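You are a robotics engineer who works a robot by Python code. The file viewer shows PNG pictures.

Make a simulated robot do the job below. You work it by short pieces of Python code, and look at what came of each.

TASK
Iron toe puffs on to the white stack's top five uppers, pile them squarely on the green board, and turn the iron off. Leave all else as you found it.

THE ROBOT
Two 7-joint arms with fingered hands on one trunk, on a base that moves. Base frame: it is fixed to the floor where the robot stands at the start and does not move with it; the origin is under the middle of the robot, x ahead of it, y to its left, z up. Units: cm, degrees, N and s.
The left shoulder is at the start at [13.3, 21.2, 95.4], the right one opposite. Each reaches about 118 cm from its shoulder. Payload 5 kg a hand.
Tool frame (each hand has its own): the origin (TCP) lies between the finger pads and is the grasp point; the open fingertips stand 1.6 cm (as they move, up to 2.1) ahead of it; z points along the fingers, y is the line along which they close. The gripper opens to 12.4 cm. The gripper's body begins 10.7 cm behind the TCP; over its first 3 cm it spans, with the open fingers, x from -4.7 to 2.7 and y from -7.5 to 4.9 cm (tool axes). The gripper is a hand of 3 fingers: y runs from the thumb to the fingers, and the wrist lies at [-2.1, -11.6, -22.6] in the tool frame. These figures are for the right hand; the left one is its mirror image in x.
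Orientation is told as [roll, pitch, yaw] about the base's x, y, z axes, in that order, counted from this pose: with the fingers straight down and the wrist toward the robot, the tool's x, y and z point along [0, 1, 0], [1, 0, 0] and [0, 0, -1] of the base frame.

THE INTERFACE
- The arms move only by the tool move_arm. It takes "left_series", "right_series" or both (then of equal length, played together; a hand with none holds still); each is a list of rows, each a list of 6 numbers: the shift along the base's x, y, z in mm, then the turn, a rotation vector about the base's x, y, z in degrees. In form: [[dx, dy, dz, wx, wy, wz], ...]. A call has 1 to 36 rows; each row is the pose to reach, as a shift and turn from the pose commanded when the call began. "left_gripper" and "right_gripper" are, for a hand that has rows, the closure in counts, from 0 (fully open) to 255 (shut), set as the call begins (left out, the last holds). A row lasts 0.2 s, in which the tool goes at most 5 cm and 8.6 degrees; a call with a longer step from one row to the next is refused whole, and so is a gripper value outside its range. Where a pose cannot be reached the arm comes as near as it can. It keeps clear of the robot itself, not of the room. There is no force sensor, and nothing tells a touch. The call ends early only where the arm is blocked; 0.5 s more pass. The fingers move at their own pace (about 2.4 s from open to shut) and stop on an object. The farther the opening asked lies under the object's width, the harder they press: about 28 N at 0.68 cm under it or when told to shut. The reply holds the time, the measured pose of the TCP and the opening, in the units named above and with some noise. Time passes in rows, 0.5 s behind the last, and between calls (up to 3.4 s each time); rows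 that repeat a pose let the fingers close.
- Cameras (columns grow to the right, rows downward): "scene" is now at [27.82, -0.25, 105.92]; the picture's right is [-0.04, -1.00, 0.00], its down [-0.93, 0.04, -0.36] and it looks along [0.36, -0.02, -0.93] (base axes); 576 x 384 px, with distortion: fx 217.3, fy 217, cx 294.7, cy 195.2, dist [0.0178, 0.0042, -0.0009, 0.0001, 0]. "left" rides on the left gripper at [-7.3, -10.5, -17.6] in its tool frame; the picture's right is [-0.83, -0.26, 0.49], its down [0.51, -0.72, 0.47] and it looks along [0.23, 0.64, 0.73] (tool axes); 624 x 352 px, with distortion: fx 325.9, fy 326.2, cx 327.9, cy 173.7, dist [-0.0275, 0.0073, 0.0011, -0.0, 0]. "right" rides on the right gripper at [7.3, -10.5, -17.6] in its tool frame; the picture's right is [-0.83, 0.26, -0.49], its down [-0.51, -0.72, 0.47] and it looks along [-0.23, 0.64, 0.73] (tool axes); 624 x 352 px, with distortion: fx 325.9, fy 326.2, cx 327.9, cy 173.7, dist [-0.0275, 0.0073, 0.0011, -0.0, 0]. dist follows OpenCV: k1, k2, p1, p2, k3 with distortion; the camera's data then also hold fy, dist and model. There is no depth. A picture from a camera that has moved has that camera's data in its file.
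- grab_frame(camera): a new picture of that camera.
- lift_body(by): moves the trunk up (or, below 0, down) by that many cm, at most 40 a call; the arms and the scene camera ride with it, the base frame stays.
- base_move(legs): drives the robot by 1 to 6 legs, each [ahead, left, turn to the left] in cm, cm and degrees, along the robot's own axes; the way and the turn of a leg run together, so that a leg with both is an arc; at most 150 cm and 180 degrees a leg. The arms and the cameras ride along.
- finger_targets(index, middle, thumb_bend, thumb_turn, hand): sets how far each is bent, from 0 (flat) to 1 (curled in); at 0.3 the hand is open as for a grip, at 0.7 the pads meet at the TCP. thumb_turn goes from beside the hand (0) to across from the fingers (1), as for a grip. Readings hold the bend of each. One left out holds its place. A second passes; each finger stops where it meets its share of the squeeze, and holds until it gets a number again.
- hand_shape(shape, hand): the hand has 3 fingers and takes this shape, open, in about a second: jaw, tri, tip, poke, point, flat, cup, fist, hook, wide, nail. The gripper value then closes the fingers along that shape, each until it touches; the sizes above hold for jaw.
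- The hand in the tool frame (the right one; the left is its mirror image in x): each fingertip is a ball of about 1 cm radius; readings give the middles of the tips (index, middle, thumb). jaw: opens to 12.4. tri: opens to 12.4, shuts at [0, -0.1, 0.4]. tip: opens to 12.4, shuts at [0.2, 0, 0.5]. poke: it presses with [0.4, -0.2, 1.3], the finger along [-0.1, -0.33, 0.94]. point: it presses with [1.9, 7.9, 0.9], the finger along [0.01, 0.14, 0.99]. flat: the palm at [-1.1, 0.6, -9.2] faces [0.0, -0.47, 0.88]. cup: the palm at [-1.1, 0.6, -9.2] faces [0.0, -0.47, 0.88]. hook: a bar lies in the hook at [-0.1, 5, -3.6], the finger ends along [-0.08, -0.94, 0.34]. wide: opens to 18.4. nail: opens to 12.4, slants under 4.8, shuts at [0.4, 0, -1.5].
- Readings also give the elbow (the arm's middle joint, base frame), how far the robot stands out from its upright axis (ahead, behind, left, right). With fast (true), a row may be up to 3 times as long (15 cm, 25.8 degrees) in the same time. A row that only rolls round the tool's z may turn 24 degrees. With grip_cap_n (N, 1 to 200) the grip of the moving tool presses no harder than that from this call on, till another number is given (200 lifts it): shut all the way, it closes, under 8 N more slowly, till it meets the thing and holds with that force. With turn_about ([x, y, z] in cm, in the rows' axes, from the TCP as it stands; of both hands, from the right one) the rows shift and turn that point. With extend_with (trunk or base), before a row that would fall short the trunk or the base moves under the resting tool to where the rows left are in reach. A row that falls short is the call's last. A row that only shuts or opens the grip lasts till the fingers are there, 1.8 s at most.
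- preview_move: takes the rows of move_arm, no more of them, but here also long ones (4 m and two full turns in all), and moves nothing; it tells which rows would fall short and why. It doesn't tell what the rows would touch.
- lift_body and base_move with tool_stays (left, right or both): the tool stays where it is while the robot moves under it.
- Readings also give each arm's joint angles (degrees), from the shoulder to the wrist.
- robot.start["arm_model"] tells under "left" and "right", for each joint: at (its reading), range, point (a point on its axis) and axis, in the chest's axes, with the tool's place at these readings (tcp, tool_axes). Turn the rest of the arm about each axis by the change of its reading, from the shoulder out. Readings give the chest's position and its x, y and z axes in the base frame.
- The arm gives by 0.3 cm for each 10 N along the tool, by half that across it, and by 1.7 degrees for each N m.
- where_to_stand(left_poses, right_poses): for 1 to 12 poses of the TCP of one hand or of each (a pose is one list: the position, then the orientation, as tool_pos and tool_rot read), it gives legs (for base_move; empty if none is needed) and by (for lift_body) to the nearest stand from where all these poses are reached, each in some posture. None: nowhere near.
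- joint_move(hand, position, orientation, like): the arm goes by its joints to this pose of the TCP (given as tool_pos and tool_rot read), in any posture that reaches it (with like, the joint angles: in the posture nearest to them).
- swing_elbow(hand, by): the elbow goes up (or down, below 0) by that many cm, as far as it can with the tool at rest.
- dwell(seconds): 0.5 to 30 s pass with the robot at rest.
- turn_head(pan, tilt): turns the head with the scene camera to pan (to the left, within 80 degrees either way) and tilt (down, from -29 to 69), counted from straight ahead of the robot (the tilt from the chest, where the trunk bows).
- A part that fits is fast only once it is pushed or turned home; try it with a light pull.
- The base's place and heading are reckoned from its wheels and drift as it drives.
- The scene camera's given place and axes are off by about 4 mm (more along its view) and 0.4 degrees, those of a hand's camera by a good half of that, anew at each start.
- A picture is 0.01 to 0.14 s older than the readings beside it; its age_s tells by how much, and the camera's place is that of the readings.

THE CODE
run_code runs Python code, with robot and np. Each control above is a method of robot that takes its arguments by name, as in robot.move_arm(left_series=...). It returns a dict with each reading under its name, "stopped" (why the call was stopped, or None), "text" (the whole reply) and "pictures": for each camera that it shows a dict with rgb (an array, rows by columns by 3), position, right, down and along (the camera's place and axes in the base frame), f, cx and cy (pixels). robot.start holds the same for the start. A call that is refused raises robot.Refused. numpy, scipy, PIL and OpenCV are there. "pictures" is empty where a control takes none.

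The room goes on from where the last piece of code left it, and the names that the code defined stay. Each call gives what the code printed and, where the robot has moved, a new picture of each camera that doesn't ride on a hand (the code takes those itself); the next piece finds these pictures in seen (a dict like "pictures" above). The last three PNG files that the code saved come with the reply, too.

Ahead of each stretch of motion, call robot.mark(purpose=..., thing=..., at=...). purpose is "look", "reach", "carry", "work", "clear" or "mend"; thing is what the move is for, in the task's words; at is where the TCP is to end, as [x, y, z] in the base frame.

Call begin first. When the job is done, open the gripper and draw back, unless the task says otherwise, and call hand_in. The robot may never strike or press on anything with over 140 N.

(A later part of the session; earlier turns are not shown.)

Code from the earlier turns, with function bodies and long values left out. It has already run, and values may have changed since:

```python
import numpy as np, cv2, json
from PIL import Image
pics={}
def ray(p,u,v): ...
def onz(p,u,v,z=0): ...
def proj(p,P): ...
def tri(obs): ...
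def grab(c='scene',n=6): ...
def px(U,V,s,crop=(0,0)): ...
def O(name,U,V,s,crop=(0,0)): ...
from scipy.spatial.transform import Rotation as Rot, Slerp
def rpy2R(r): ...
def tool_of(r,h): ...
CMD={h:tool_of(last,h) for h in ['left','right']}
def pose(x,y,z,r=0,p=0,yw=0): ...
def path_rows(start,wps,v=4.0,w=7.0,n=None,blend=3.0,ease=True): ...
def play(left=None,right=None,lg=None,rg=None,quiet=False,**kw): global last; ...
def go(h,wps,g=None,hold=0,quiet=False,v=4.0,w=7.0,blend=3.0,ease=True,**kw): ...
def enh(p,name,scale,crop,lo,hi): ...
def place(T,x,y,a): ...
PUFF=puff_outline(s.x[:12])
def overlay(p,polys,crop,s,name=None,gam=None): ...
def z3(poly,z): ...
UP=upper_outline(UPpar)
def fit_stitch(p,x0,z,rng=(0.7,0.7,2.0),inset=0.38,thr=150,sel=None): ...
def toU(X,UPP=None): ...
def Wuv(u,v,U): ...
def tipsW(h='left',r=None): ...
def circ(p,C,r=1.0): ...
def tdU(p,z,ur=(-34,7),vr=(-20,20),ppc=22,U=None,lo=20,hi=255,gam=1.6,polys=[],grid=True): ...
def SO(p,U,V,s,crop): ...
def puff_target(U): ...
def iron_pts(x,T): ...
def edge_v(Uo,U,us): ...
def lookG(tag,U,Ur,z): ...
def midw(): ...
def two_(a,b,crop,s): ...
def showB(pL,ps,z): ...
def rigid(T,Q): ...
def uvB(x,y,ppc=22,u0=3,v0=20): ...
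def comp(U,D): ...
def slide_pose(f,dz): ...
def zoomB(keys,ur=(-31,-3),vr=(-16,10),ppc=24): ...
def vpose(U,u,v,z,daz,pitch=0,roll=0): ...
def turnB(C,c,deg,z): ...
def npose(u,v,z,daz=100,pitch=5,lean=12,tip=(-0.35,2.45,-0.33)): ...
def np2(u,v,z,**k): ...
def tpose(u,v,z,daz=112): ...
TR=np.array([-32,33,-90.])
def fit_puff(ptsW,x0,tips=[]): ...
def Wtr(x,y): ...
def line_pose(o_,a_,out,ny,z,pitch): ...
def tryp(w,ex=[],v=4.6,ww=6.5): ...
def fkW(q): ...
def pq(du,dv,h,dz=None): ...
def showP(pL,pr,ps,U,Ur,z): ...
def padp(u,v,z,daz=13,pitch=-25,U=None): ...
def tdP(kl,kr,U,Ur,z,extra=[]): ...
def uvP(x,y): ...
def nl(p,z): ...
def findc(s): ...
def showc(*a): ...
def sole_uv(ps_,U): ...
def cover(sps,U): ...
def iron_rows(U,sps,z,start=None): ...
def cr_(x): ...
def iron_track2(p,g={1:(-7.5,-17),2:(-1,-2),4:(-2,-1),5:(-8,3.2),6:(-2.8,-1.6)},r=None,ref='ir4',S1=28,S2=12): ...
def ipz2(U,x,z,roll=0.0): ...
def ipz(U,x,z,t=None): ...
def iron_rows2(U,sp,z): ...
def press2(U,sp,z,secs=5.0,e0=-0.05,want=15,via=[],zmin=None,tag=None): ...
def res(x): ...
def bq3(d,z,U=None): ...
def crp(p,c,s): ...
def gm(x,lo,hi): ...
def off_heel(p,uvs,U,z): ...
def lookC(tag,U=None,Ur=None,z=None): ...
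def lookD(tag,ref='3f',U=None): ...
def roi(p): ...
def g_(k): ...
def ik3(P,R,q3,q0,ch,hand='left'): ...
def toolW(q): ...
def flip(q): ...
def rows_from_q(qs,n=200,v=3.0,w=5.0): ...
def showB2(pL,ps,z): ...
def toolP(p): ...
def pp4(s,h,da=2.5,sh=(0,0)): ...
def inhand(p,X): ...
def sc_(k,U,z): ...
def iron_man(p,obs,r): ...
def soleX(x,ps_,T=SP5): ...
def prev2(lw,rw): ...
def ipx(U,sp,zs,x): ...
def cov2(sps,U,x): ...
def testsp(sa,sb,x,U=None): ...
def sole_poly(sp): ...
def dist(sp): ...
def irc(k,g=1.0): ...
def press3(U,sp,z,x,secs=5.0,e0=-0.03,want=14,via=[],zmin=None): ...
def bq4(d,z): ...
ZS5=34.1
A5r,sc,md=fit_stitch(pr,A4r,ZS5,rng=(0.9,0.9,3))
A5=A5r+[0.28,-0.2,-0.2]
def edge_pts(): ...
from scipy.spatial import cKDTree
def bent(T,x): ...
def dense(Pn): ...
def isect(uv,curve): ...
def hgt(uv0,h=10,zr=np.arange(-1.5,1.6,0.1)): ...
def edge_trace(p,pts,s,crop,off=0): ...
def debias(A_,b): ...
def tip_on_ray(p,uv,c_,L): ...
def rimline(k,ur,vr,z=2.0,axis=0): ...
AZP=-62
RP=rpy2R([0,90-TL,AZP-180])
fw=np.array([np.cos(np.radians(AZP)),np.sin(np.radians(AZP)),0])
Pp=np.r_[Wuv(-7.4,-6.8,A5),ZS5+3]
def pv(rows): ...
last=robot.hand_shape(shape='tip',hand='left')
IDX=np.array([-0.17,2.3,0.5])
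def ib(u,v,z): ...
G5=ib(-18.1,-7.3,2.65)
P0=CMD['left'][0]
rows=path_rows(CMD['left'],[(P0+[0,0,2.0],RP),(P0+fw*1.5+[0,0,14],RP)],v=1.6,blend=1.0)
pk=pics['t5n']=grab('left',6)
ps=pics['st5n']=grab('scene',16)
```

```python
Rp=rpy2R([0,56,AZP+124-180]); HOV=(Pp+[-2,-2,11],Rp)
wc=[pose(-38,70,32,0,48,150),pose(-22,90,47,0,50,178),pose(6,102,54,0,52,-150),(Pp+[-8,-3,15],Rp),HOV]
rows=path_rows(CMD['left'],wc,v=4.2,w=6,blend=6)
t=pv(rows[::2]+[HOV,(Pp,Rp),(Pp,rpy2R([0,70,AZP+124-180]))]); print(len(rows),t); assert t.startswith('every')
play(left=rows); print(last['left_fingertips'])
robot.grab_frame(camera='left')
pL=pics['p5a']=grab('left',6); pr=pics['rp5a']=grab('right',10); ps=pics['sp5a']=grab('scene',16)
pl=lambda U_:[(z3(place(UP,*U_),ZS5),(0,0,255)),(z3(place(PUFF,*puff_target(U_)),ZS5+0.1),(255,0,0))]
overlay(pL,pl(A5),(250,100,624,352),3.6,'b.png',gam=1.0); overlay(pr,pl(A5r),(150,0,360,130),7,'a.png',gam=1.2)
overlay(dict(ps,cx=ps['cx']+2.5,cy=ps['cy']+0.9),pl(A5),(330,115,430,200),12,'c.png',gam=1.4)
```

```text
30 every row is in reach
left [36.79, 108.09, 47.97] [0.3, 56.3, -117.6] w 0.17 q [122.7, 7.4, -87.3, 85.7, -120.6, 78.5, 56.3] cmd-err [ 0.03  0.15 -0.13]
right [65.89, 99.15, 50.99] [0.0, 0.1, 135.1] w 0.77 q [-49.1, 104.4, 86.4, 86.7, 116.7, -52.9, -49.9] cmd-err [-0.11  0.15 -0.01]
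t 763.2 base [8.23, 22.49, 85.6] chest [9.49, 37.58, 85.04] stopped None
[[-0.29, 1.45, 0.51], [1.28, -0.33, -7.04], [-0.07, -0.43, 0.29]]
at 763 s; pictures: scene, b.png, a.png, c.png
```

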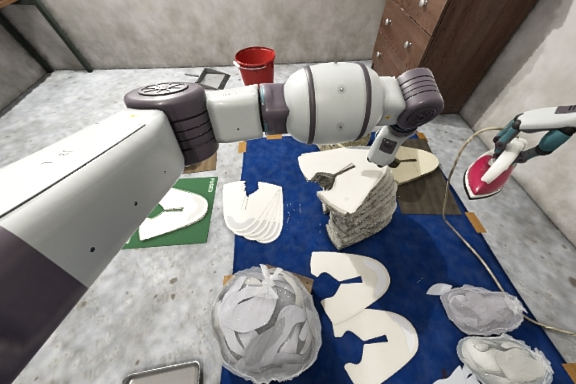

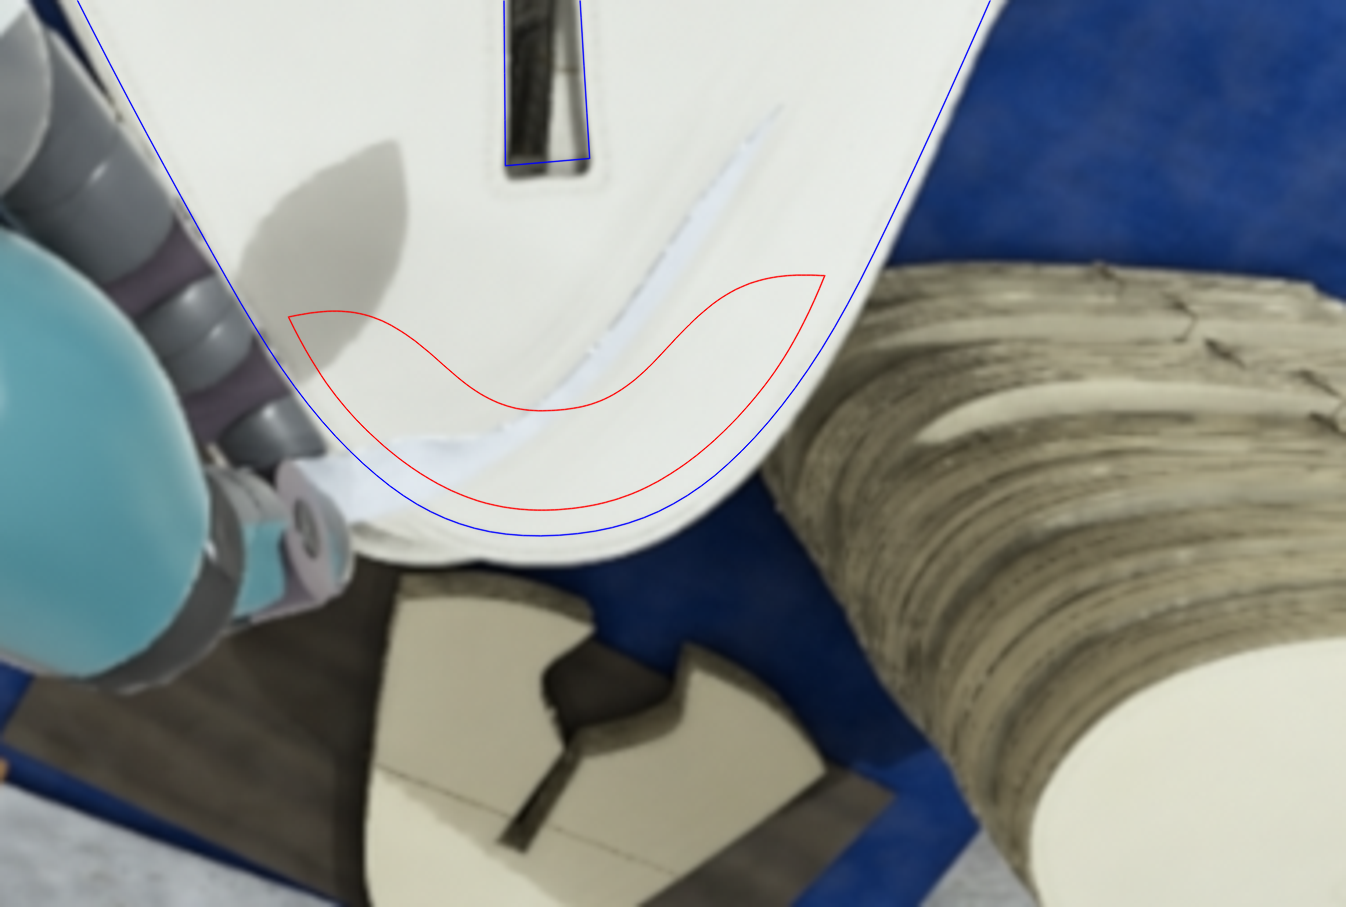

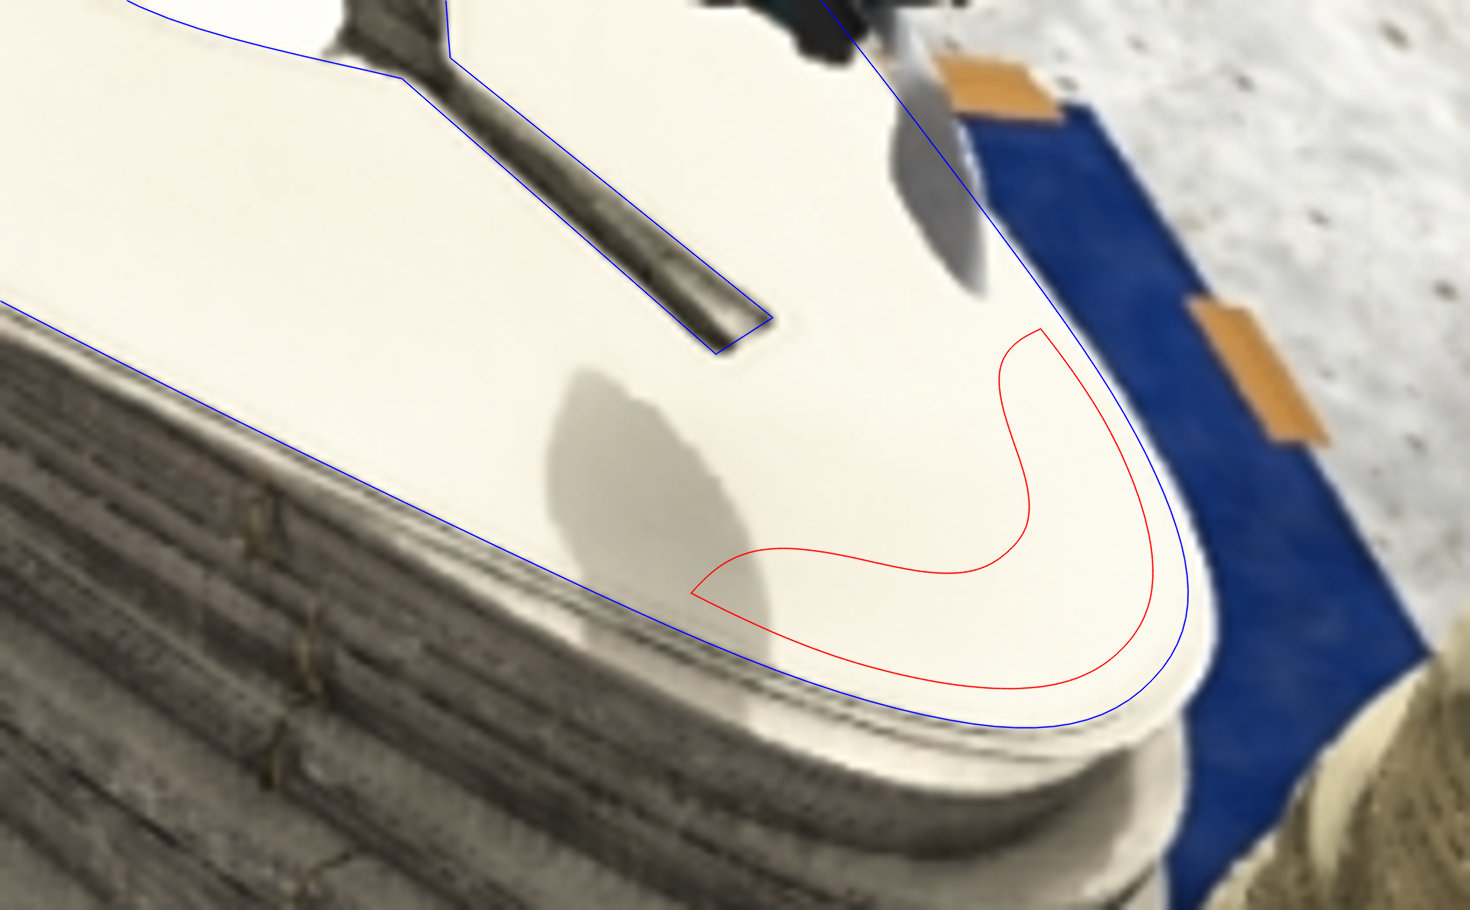

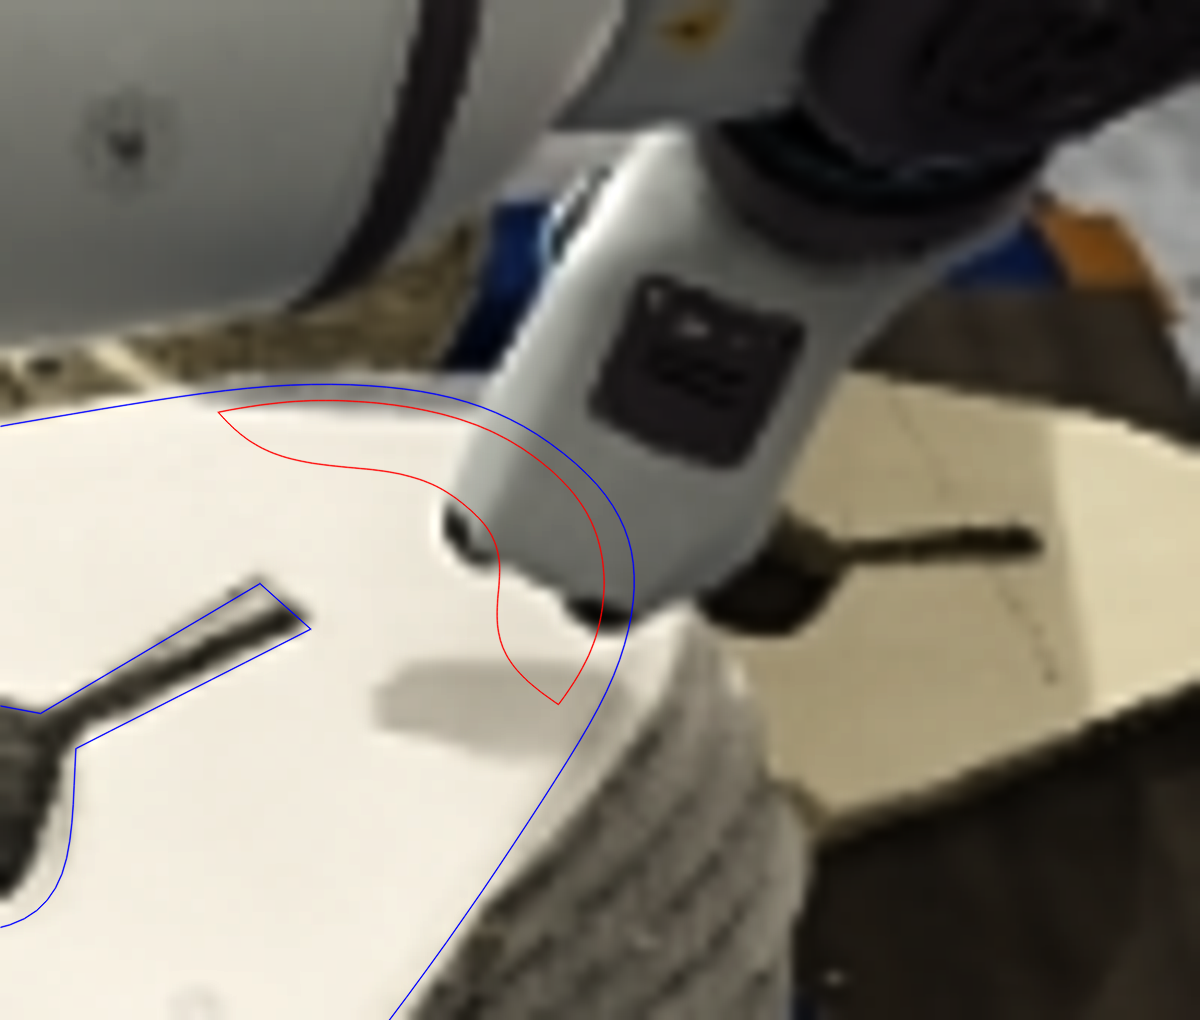

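```python
def shiftp(p,d): q=dict(p); q['position']=np.array(p['position'])+np.r_[d,0]; return q
dLR=(A5[:2]-A5r[:2]); prs=shiftp(pr,dLR)
P_,R_=tool_of(last,'left')
X,e=tri([O('p5a',783,104,3.6,(250,100)),(prs,)+px(985,298,7,(150,0))]); print('long tip',np.round(toU(X,A5),2),e,'tool',np.round(R_.T@(X-P_),2))
X2,e=tri([O('p5a',783,104,3.6,(250,100)),SO(ps,195,397,12,(330,115))]); print('long tip S',np.round(toU(X2,A5),2),e)
pin=P_+R_@[-0.18,0.5,0.4]; print('pinch',np.round(toU(pin,A5),2),'dist',np.linalg.norm(X-pin))
sh=toU(onz(pL,*px(397,141,3.6,(250,100)),ZS5),A5); print('shadow tip',np.round(sh,2))
enh(pL,'b.png',6.5,(325,115,490,260),150,240)
print(np.round(toU(np.array(pL['position']),A5),1),np.round(toU(np.array(prs['position']),A5),1))
up_=[(720,190),(660,268),(600,345),(545,400),(490,431),(440,437),(400,437)]; lo_=[(740,180),(680,280),(620,368),(560,420),(500,462),(440,495),(380,520)]
RI=np.array([px(a_,b_,7,(150,0)) for a_,b_ in [(985,298),(950,270),(915,225),(893,175),(893,130),(898,80),(890,40),(880,0)]]); RO=np.array([px(a_,b_,7,(150,0)) for a_,b_ in [(985,298),(985,230),(975,170),(955,110),(935,55),(920,0)]])
for nm,Ls in (('upper line',up_),('lower line',lo_)):
    for q in Ls:
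        zs_=np.arange(34,50,0.05); Ws=np.array([onz(pL,*px(*q,3.6,(250,100)),z_) for z_ in zs_]); uv=proj(prs,Ws); o=[]
        for cv in (RI,RO):
            dd=cKDTree(dense(cv)).query(uv)[0]; i=np.argmin(dd); o.append((np.round(toU(Ws[i],A5),1).tolist(),round(dd[i],1)))
        print(nm,q,o)
```

```text
long tip [-11.41   7.98  32.52] [array([ 8.9, 13. ]), array([-9.1, -1. ])] tool [-14.12   9.55  13.45]
long tip S [-14.98   3.6   41.65] [array([-3.7,  2.2]), array([-0.8, -0.3])]
pinch [-10.1   -7.03  47.33] dist 21.130850629670615
shadow tip [-13.19  -4.15  34.1 ]
[-21.2  -4.7  66.5] [  3.9 -43.   68.8]
upper line (720, 190) [([-13.1, 2.9, 40.7], np.float64(0.0)), ([-13.3, 2.6, 41.5], np.float64(4.5))]
upper line (660, 268) [([-10.2, 2.3, 37.7], np.float64(0.1)), ([-12.1, 1.0, 42.9], np.float64(0.5))]
upper line (600, 345) [([-8.6, 0.5, 38.7], np.float64(0.1)), ([-10.3, -0.2, 42.4], np.float64(0.1))]
upper line (545, 400) [([-7.7, -1.1, 39.9], np.float64(0.1)), ([-9.1, -1.4, 42.6], np.float64(0.1))]
upper line (490, 431) [([-7.5, -2.6, 40.9], np.float64(0.1)), ([-9.0, -2.8, 43.7], np.float64(0.0))]
upper line (440, 437) [([-7.9, -3.8, 41.8], np.float64(0.2)), ([-9.9, -3.9, 45.4], np.float64(0.1))]
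upper line (400, 437) [([-8.5, -4.7, 42.7], np.float64(0.1)), ([-10.3, -4.7, 46.1], np.float64(2.4))]
lower line (740, 180) [([-12.6, 4.0, 38.6], np.float64(0.0)), ([-13.4, 3.1, 41.2], np.float64(4.0))]
lower line (680, 280) [([-9.5, 2.9, 37.1], np.float64(0.1)), ([-11.3, 1.8, 41.5], np.float64(0.1))]
lower line (620, 368) [([-7.8, 1.0, 38.6], np.float64(1.4)), ([-8.5, 0.7, 40.0], np.float64(0.8))]
lower line (560, 420) [([-7.2, -0.7, 40.0], np.float64(2.7)), ([-7.9, -0.9, 41.3], np.float64(2.1))]
lower line (500, 462) [([-6.7, -2.4, 41.1], np.float64(2.8)), ([-7.4, -2.5, 42.3], np.float64(2.1))]
lower line (440, 495) [([-6.5, -3.9, 42.0], np.float64(1.6)), ([-7.2, -3.9, 43.1], np.float64(1.0))]
lower line (380, 520) [([-6.4, -5.3, 42.8], np.float64(0.1)), ([-7.7, -5.3, 44.9], np.float64(0.1))]
at 763 s; pictures: b.png
```

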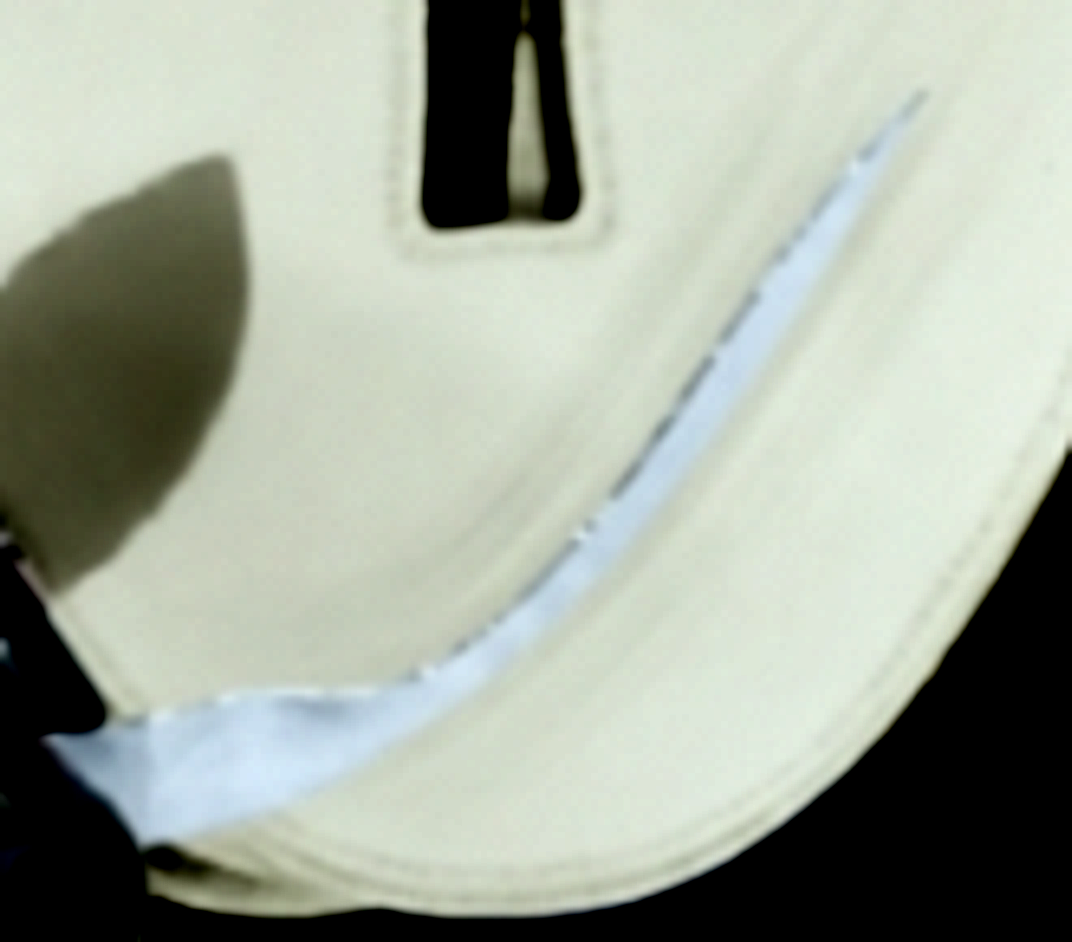

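```python
PIN=np.array([-0.18,0.5,0.4])
def pq5(u,v,h,pitch,daz=27.8,roll=0):
    R_=rpy2R([0,pitch,A5[2]+daz-180])@Rot.from_euler('z',roll,degrees=True).as_matrix(); return np.r_[Wuv(u,v,A5),ZS5+h]-R_@PIN,R_
w=[pq5(-6.0,-6.8,10.5,66),pq5(-5.6,-6.6,8.3,70)]
rows=path_rows(CMD['left'],w,v=1.4,w=4,blend=1)
t=pv(rows+[pq5(-6.5,-6.6,5,68),pq5(-7.2,-6.6,2.4,62)]); print(t); assert t.startswith('every')
play(left=rows)
def look5(tag):
    robot.grab_frame(camera='left')
    pL=pics['p5'+tag]=grab('left',8); pr=pics['rp5'+tag]=grab('right',10); ps=pics['sp5'+tag]=grab('scene',12)
    pl=lambda U_:[(z3(place(UP,*U_),ZS5),(0,0,255)),(z3(place(PUFF,*puff_target(U_)),ZS5+0.1),(255,0,0))]
    overlay(pL,pl(A5),(290,130,624,352),4,'b.png',gam=1.6); overlay(pr,pl(A5r),(220,0,350,115),9,'a.png',gam=1.4)
    overlay(dict(ps,cx=ps['cx']+2.5,cy=ps['cy']+0.9),pl(A5),(335,130,405,190),14,'c.png',gam=1.8)
    return pL,pr,ps
pL,pr,ps=look5('b')
```

```text
every row is in reach
left [40.13, 110.94, 42.94] [-0.3, 70.0, -117.9] w 0.12 q [118.4, 5.5, -92.2, 82.3, -137.7, 66.3, 62.9] cmd-err [-0.06  0.08 -0.07]
right [65.89, 99.16, 50.98] [0.0, 0.1, 135.1] w 0.77 q [-49.0, 104.4, 86.4, 86.8, 116.6, -52.9, -49.9] cmd-err [-0.11  0.16 -0.02]
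t 765.3 base [8.23, 22.49, 85.6] chest [9.46, 37.64, 85.06] stopped None
at 766 s; pictures: scene, b.png, a.png, c.png
```

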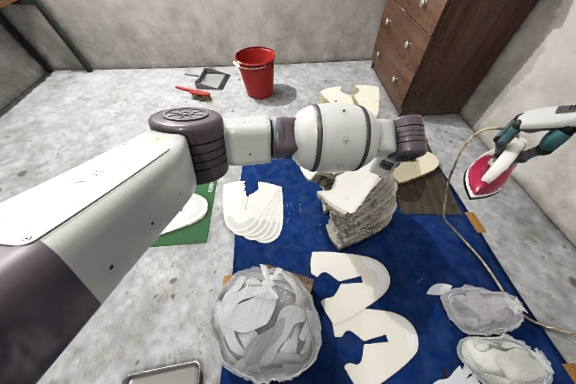

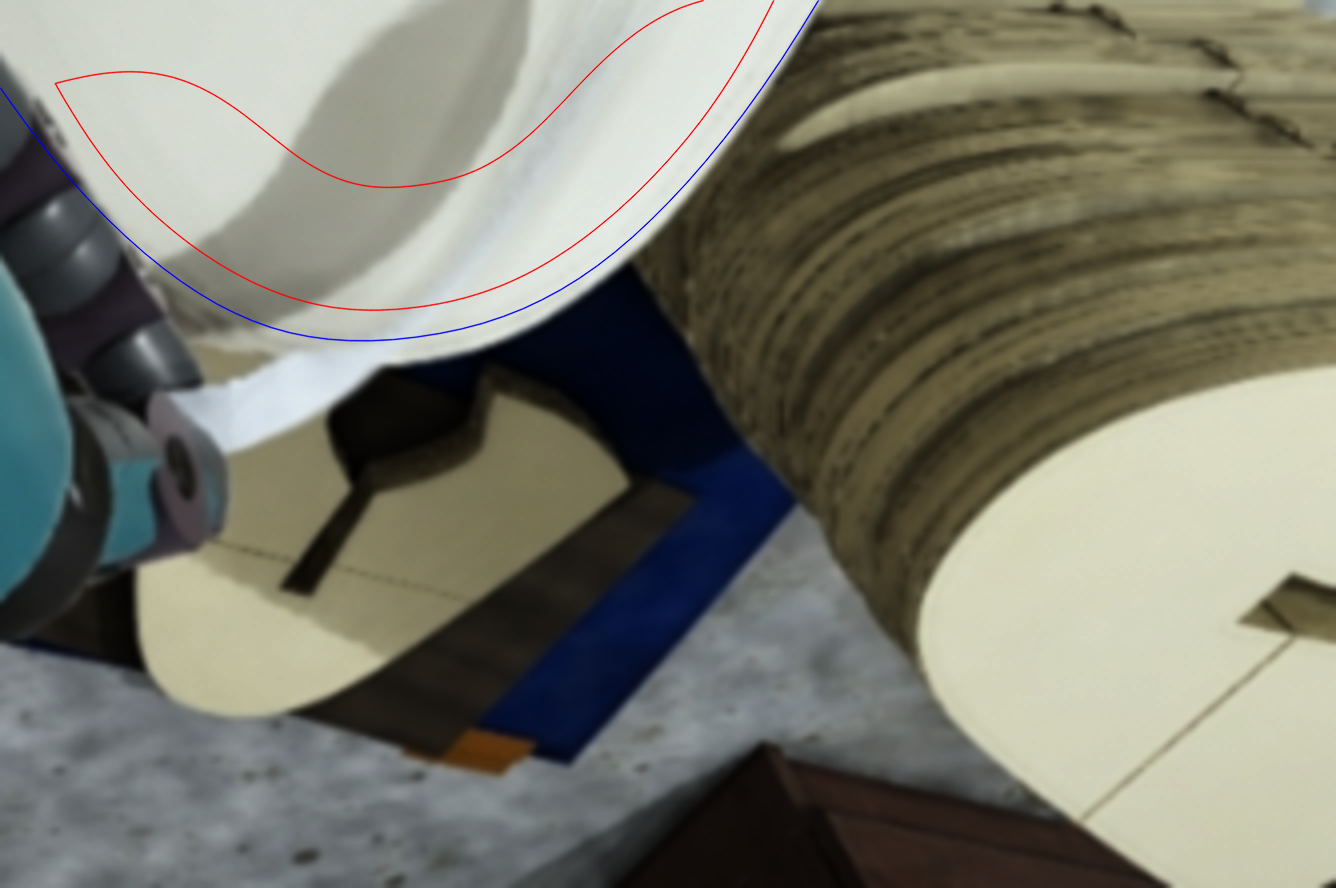

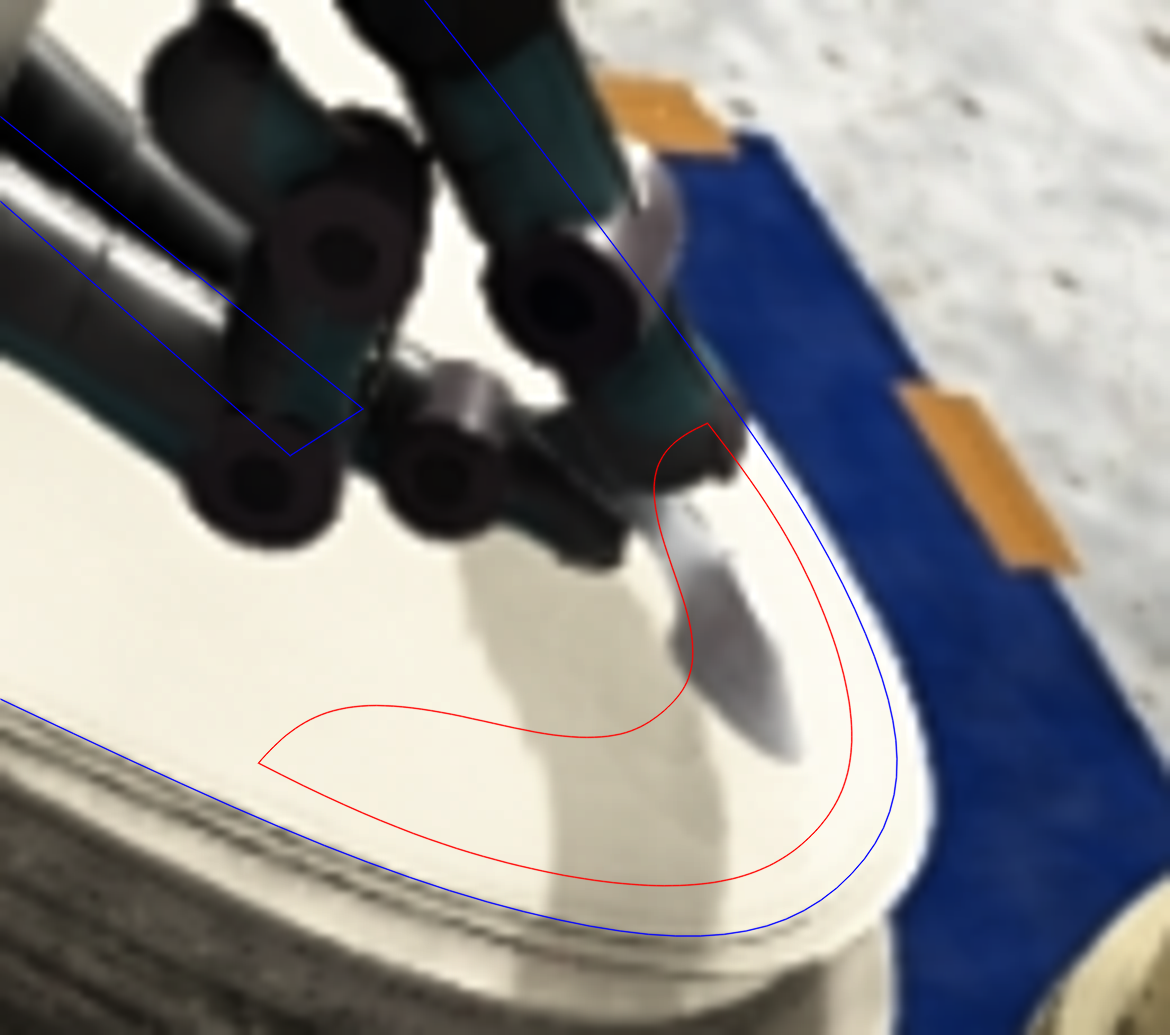

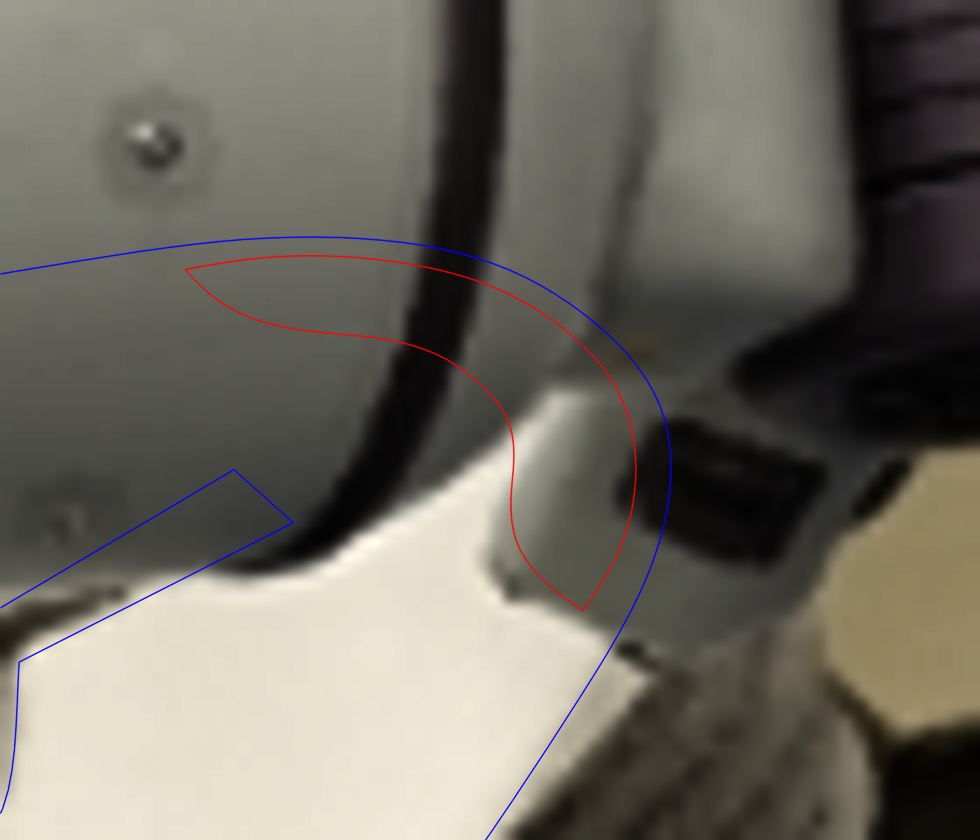

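```python
pL,pr,ps=look5('b')
enh(pL,'b.png',5,(300,70,520,270),120,240)
pl=lambda U_:[(place(UP,*U_),(0,0,255)),(place(PUFF,*puff_target(U_)),(255,0,0))]
Image.fromarray(np.hstack([tdU(pL,ZS5,ur=(-16,4),vr=(-11,11),ppc=38,U=A5,polys=pl(A5),lo=100,hi=240,gam=1.2),tdU(pr,ZS5,ur=(-16,4),vr=(-11,11),ppc=38,U=A5r,polys=pl(A5r),lo=90,hi=255,gam=1.5)])).save('c.png')
print(np.round(toU(np.array(pL['position']),A5),1))
A5n,sc,md=fit_stitch(pL,A5,ZS5,rng=(0.7,0.7,1.5)); print(A5n,sc,md,A5)
```

```text
[-20.6  -6.4  58.8]
[ 41.19 119.73  34.6 ] -949.9306460672742 -124.15681715839418 [ 41.02 119.73  34.4 ]
at 766 s; pictures: a.png, b.png, c.png
```

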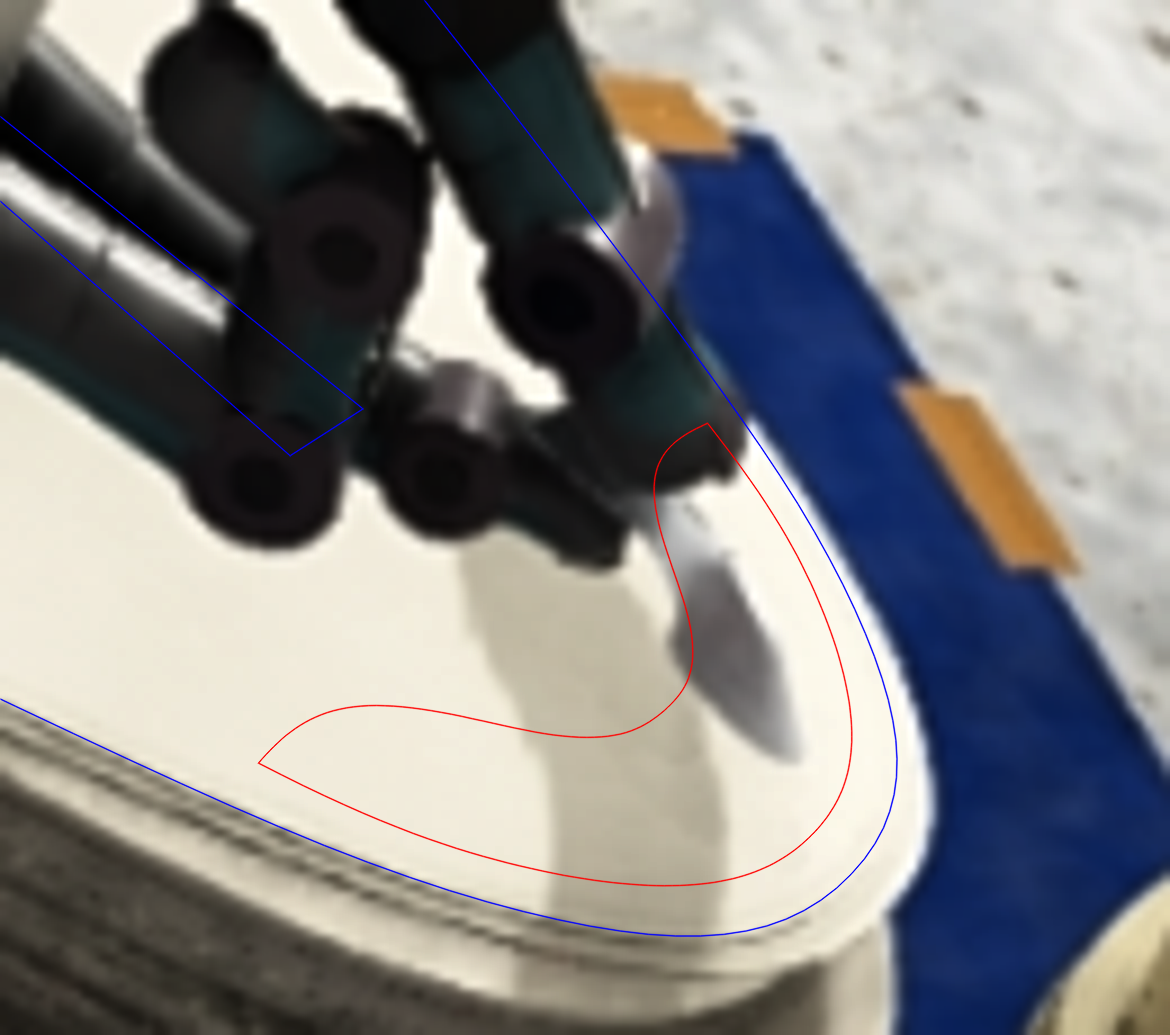

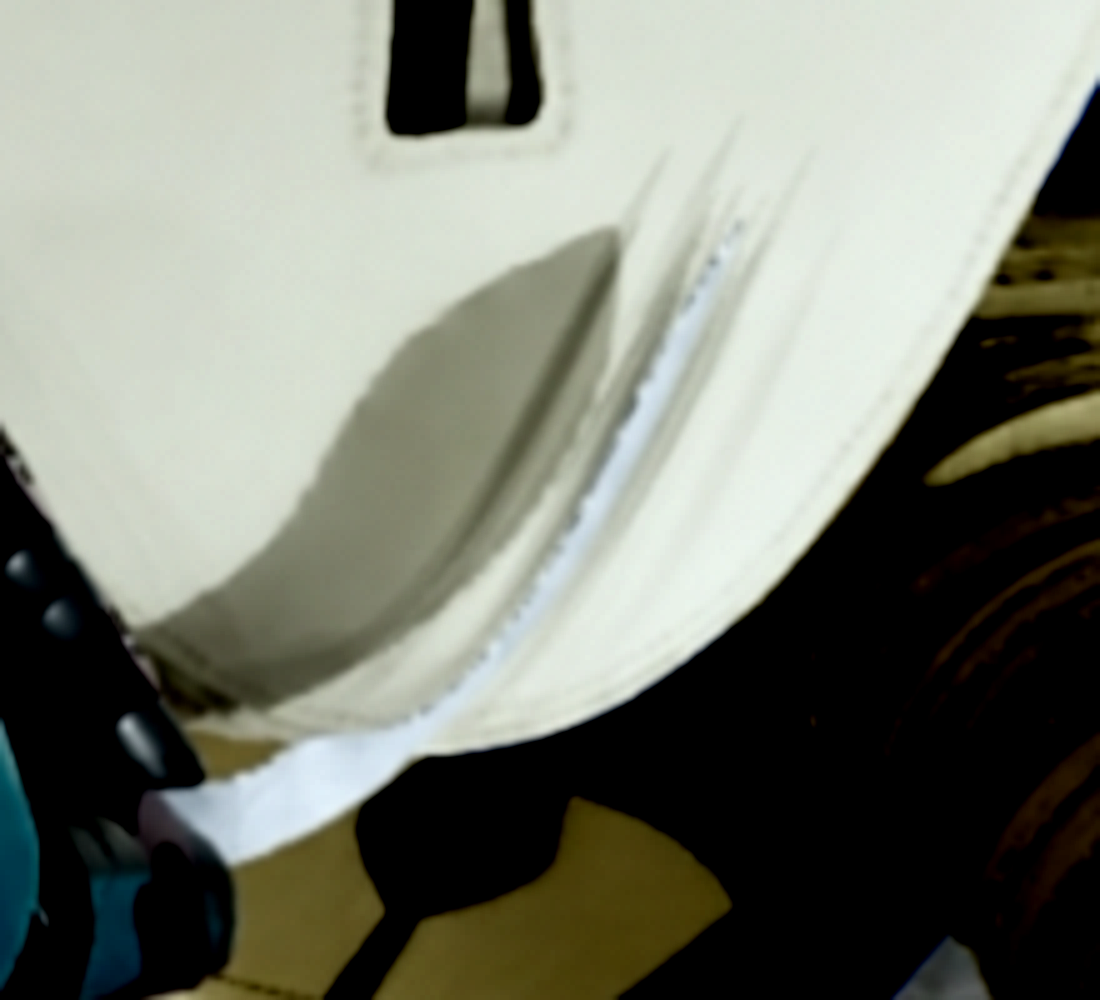

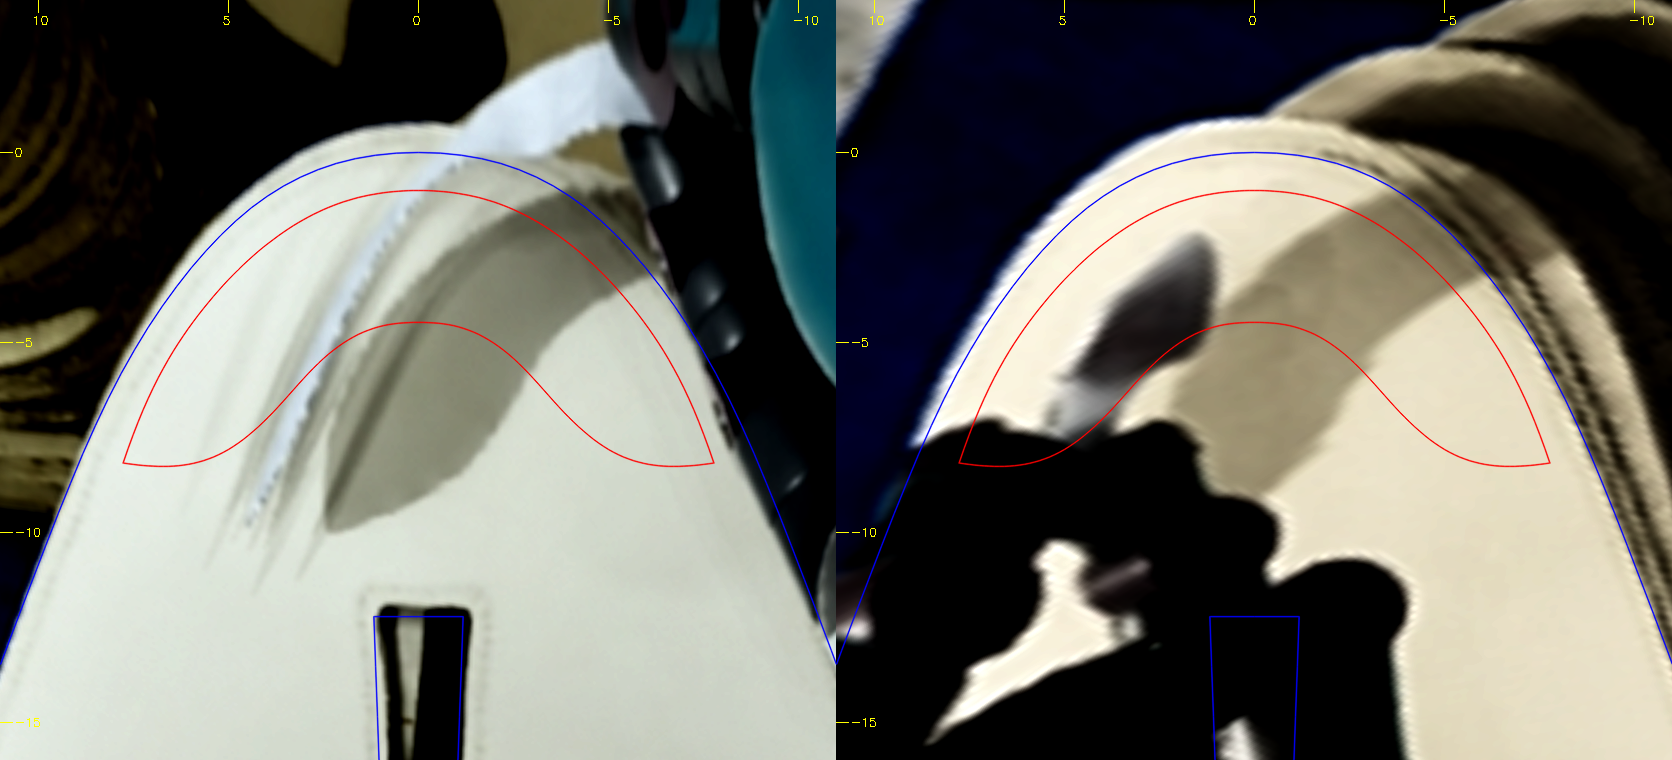

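```python
A5=np.array([41.17,119.73,34.6])
w=[pq5(-3.8,-4.9,8.4,70),pq5(-3.8,-4.9,7.6,70),pq5(-5.3,-5.6,5.4,68),pq5(-6.3,-6.1,3.9,65)]
rows=path_rows(CMD['left'],w,v=0.7,w=3,blend=0.4)
t=pv(rows); print(len(rows),t); assert t.startswith('every')
play(left=rows)
def td5(tag):
    robot.grab_frame(camera='left')
    pL=pics['p5'+tag]=grab('left',10); pr=pics['rp5'+tag]=grab('right',12)
    pl=lambda U_:[(place(UP,*U_),(0,0,255)),(place(PUFF,*puff_target(U_)),(255,0,0))]
    Image.fromarray(np.hstack([tdU(pL,ZS5+0.1,ur=(-14,4),vr=(-11,11),ppc=42,U=A5,polys=pl(A5),lo=100,hi=240,gam=1.2),tdU(pr,ZS5+0.1,ur=(-14,4),vr=(-11,11),ppc=42,U=A5r,polys=pl(A5r),lo=90,hi=255,gam=1.8)])).save('a.png')
    overlay(pr,[],(200,0,350,115),8,'b.png',gam=1.2)
    return pL,pr
pL,pr=td5('c')
```

```text
13 every row is in reach
left [39.54, 110.98, 38.47] [-0.1, 65.2, -117.6] w 0.12 q [116.2, 4.4, -92.2, 77.7, -134.2, 65.8, 58.8] cmd-err [ 0.    0.07 -0.15]
right [65.89, 99.16, 50.98] [0.0, 0.1, 135.1] w 0.77 q [-49.0, 104.4, 86.4, 86.8, 116.6, -52.9, -49.9] cmd-err [-0.11  0.16 -0.02]
t 768.7 base [8.23, 22.49, 85.6] chest [9.47, 37.64, 85.06] stopped None
at 769 s; pictures: scene, a.png, b.png
```

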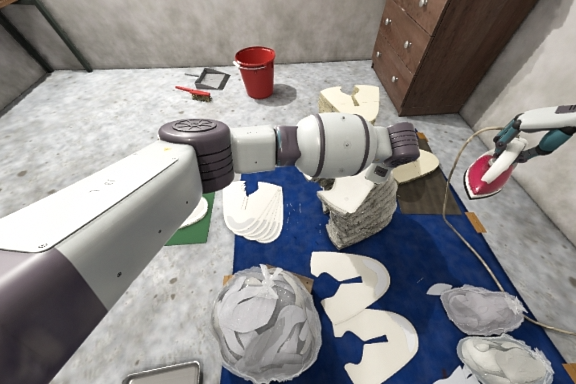

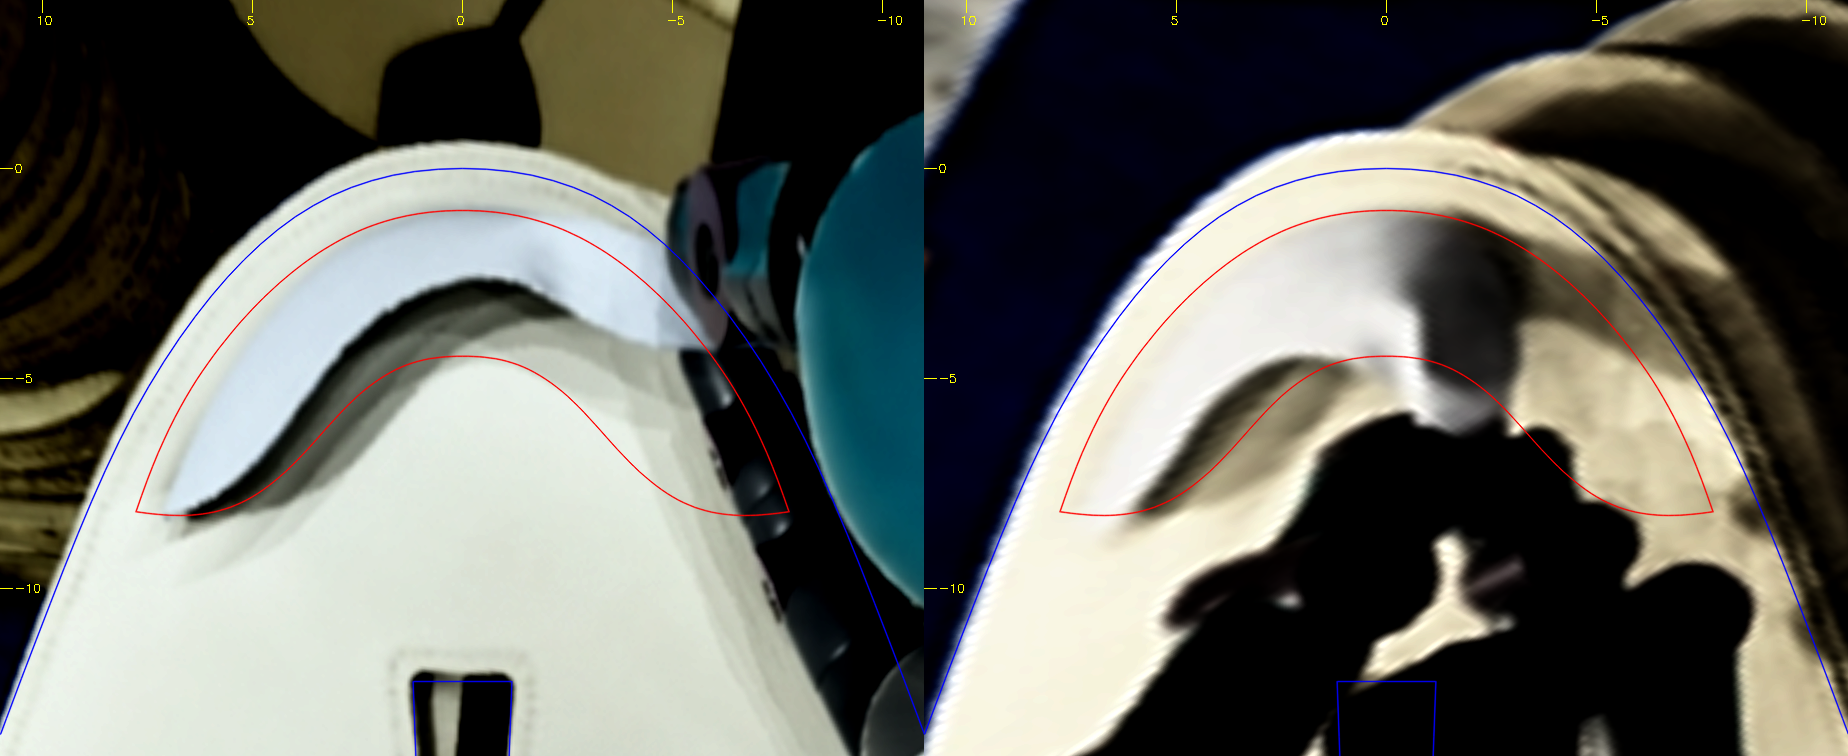

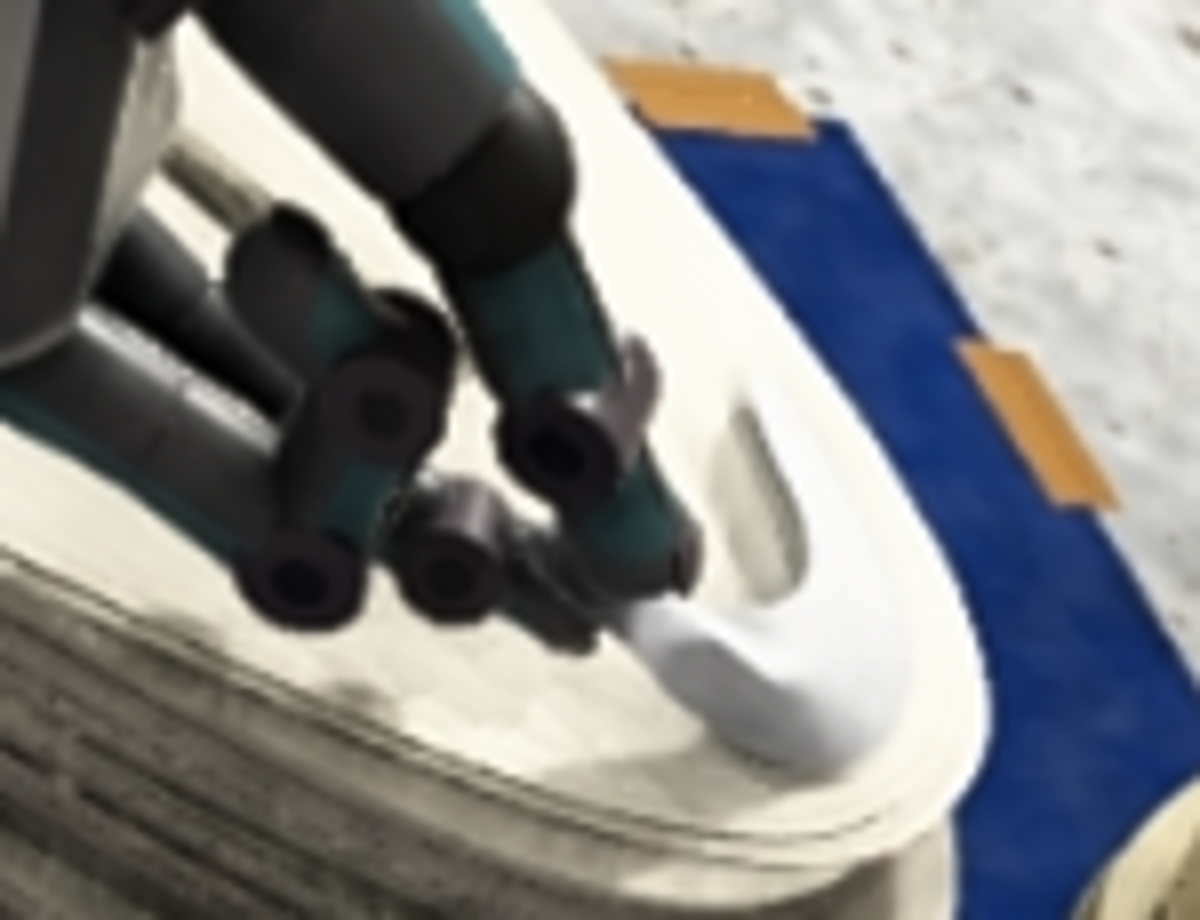

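```python
P_,R_=tool_of(last,'left'); prs=shiftp(pr,A5[:2]-A5r[:2])
def on_toolx(p,uv,x):
    d=R_.T@ray(p,*uv); o=R_.T@(np.array(p['position'])-P_); return o+d*(x-o[0])/d[0]
K={'mid knuckle':on_toolx(prs,px(297,578,8,(200,0)),2.6),'idx knuckle':on_toolx(prs,px(452,574,8,(200,0)),0.7),'idx tip':np.array([-0.29,1.45,0.51]),'mid base':on_toolx(prs,px(20,400,8,(200,0)),2.6)}
print({k:np.round(v,1).tolist() for k,v in K.items()})
for h,pt in ((3.9,65),(2.8,62),(2.5,58),(2.3,55)):
    Pq,Rq=pq5(-7,-6.4,h,pt); print(h,pt,{k:np.round(toU(Pq+Rq@v,A5)-[0,0,ZS5],1).tolist() for k,v in K.items()})
```

```text
{'mid knuckle': [2.6, 2.8, -3.9], 'idx knuckle': [0.7, 2.0, -1.5], 'idx tip': [-0.3, 1.4, 0.5], 'mid base': [2.6, 3.6, -8.8]}
3.9 65 {'mid knuckle': [-10.0, -11.1, 3.6], 'idx knuckle': [-8.6, -8.3, 3.3], 'idx tip': [-7.3, -6.4, 3.0], 'mid base': [-14.2, -13.4, 5.0]}
2.8 62 {'mid knuckle': [-10.0, -11.1, 2.8], 'idx knuckle': [-8.7, -8.3, 2.4], 'idx tip': [-7.4, -6.5, 1.9], 'mid base': [-14.2, -13.3, 4.4]}
2.5 58 {'mid knuckle': [-10.0, -11.1, 2.8], 'idx knuckle': [-8.7, -8.3, 2.2], 'idx tip': [-7.4, -6.5, 1.6], 'mid base': [-14.0, -13.3, 4.7]}
2.3 55 {'mid knuckle': [-10.0, -11.1, 2.9], 'idx knuckle': [-8.7, -8.3, 2.1], 'idx tip': [-7.5, -6.5, 1.5], 'mid base': [-13.9, -13.2, 5.0]}
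at 769 s; pictures: none, as the robot has not moved
```

```python
go('left',[pq5(-6.9,-6.2,2.3,64)],v=0.45,w=3)
pL,pr=td5('d')
```

```text
left [39.18, 110.62, 36.84] [0.0, 63.9, -117.6] w 0.12 q [115.4, 4.4, -92.4, 77.0, -133.7, 65.6, 58.2] cmd-err [ 0.07  0.12 -0.18]
right [65.89, 99.16, 50.97] [0.0, 0.1, 135.1] w 0.78 q [-49.0, 104.4, 86.4, 86.8, 116.6, -52.9, -49.9] cmd-err [-0.11  0.16 -0.03]
t 770.3 base [8.23, 22.49, 85.6] chest [9.47, 37.64, 85.06] stopped None
at 770 s; pictures: scene, a.png, b.png
```

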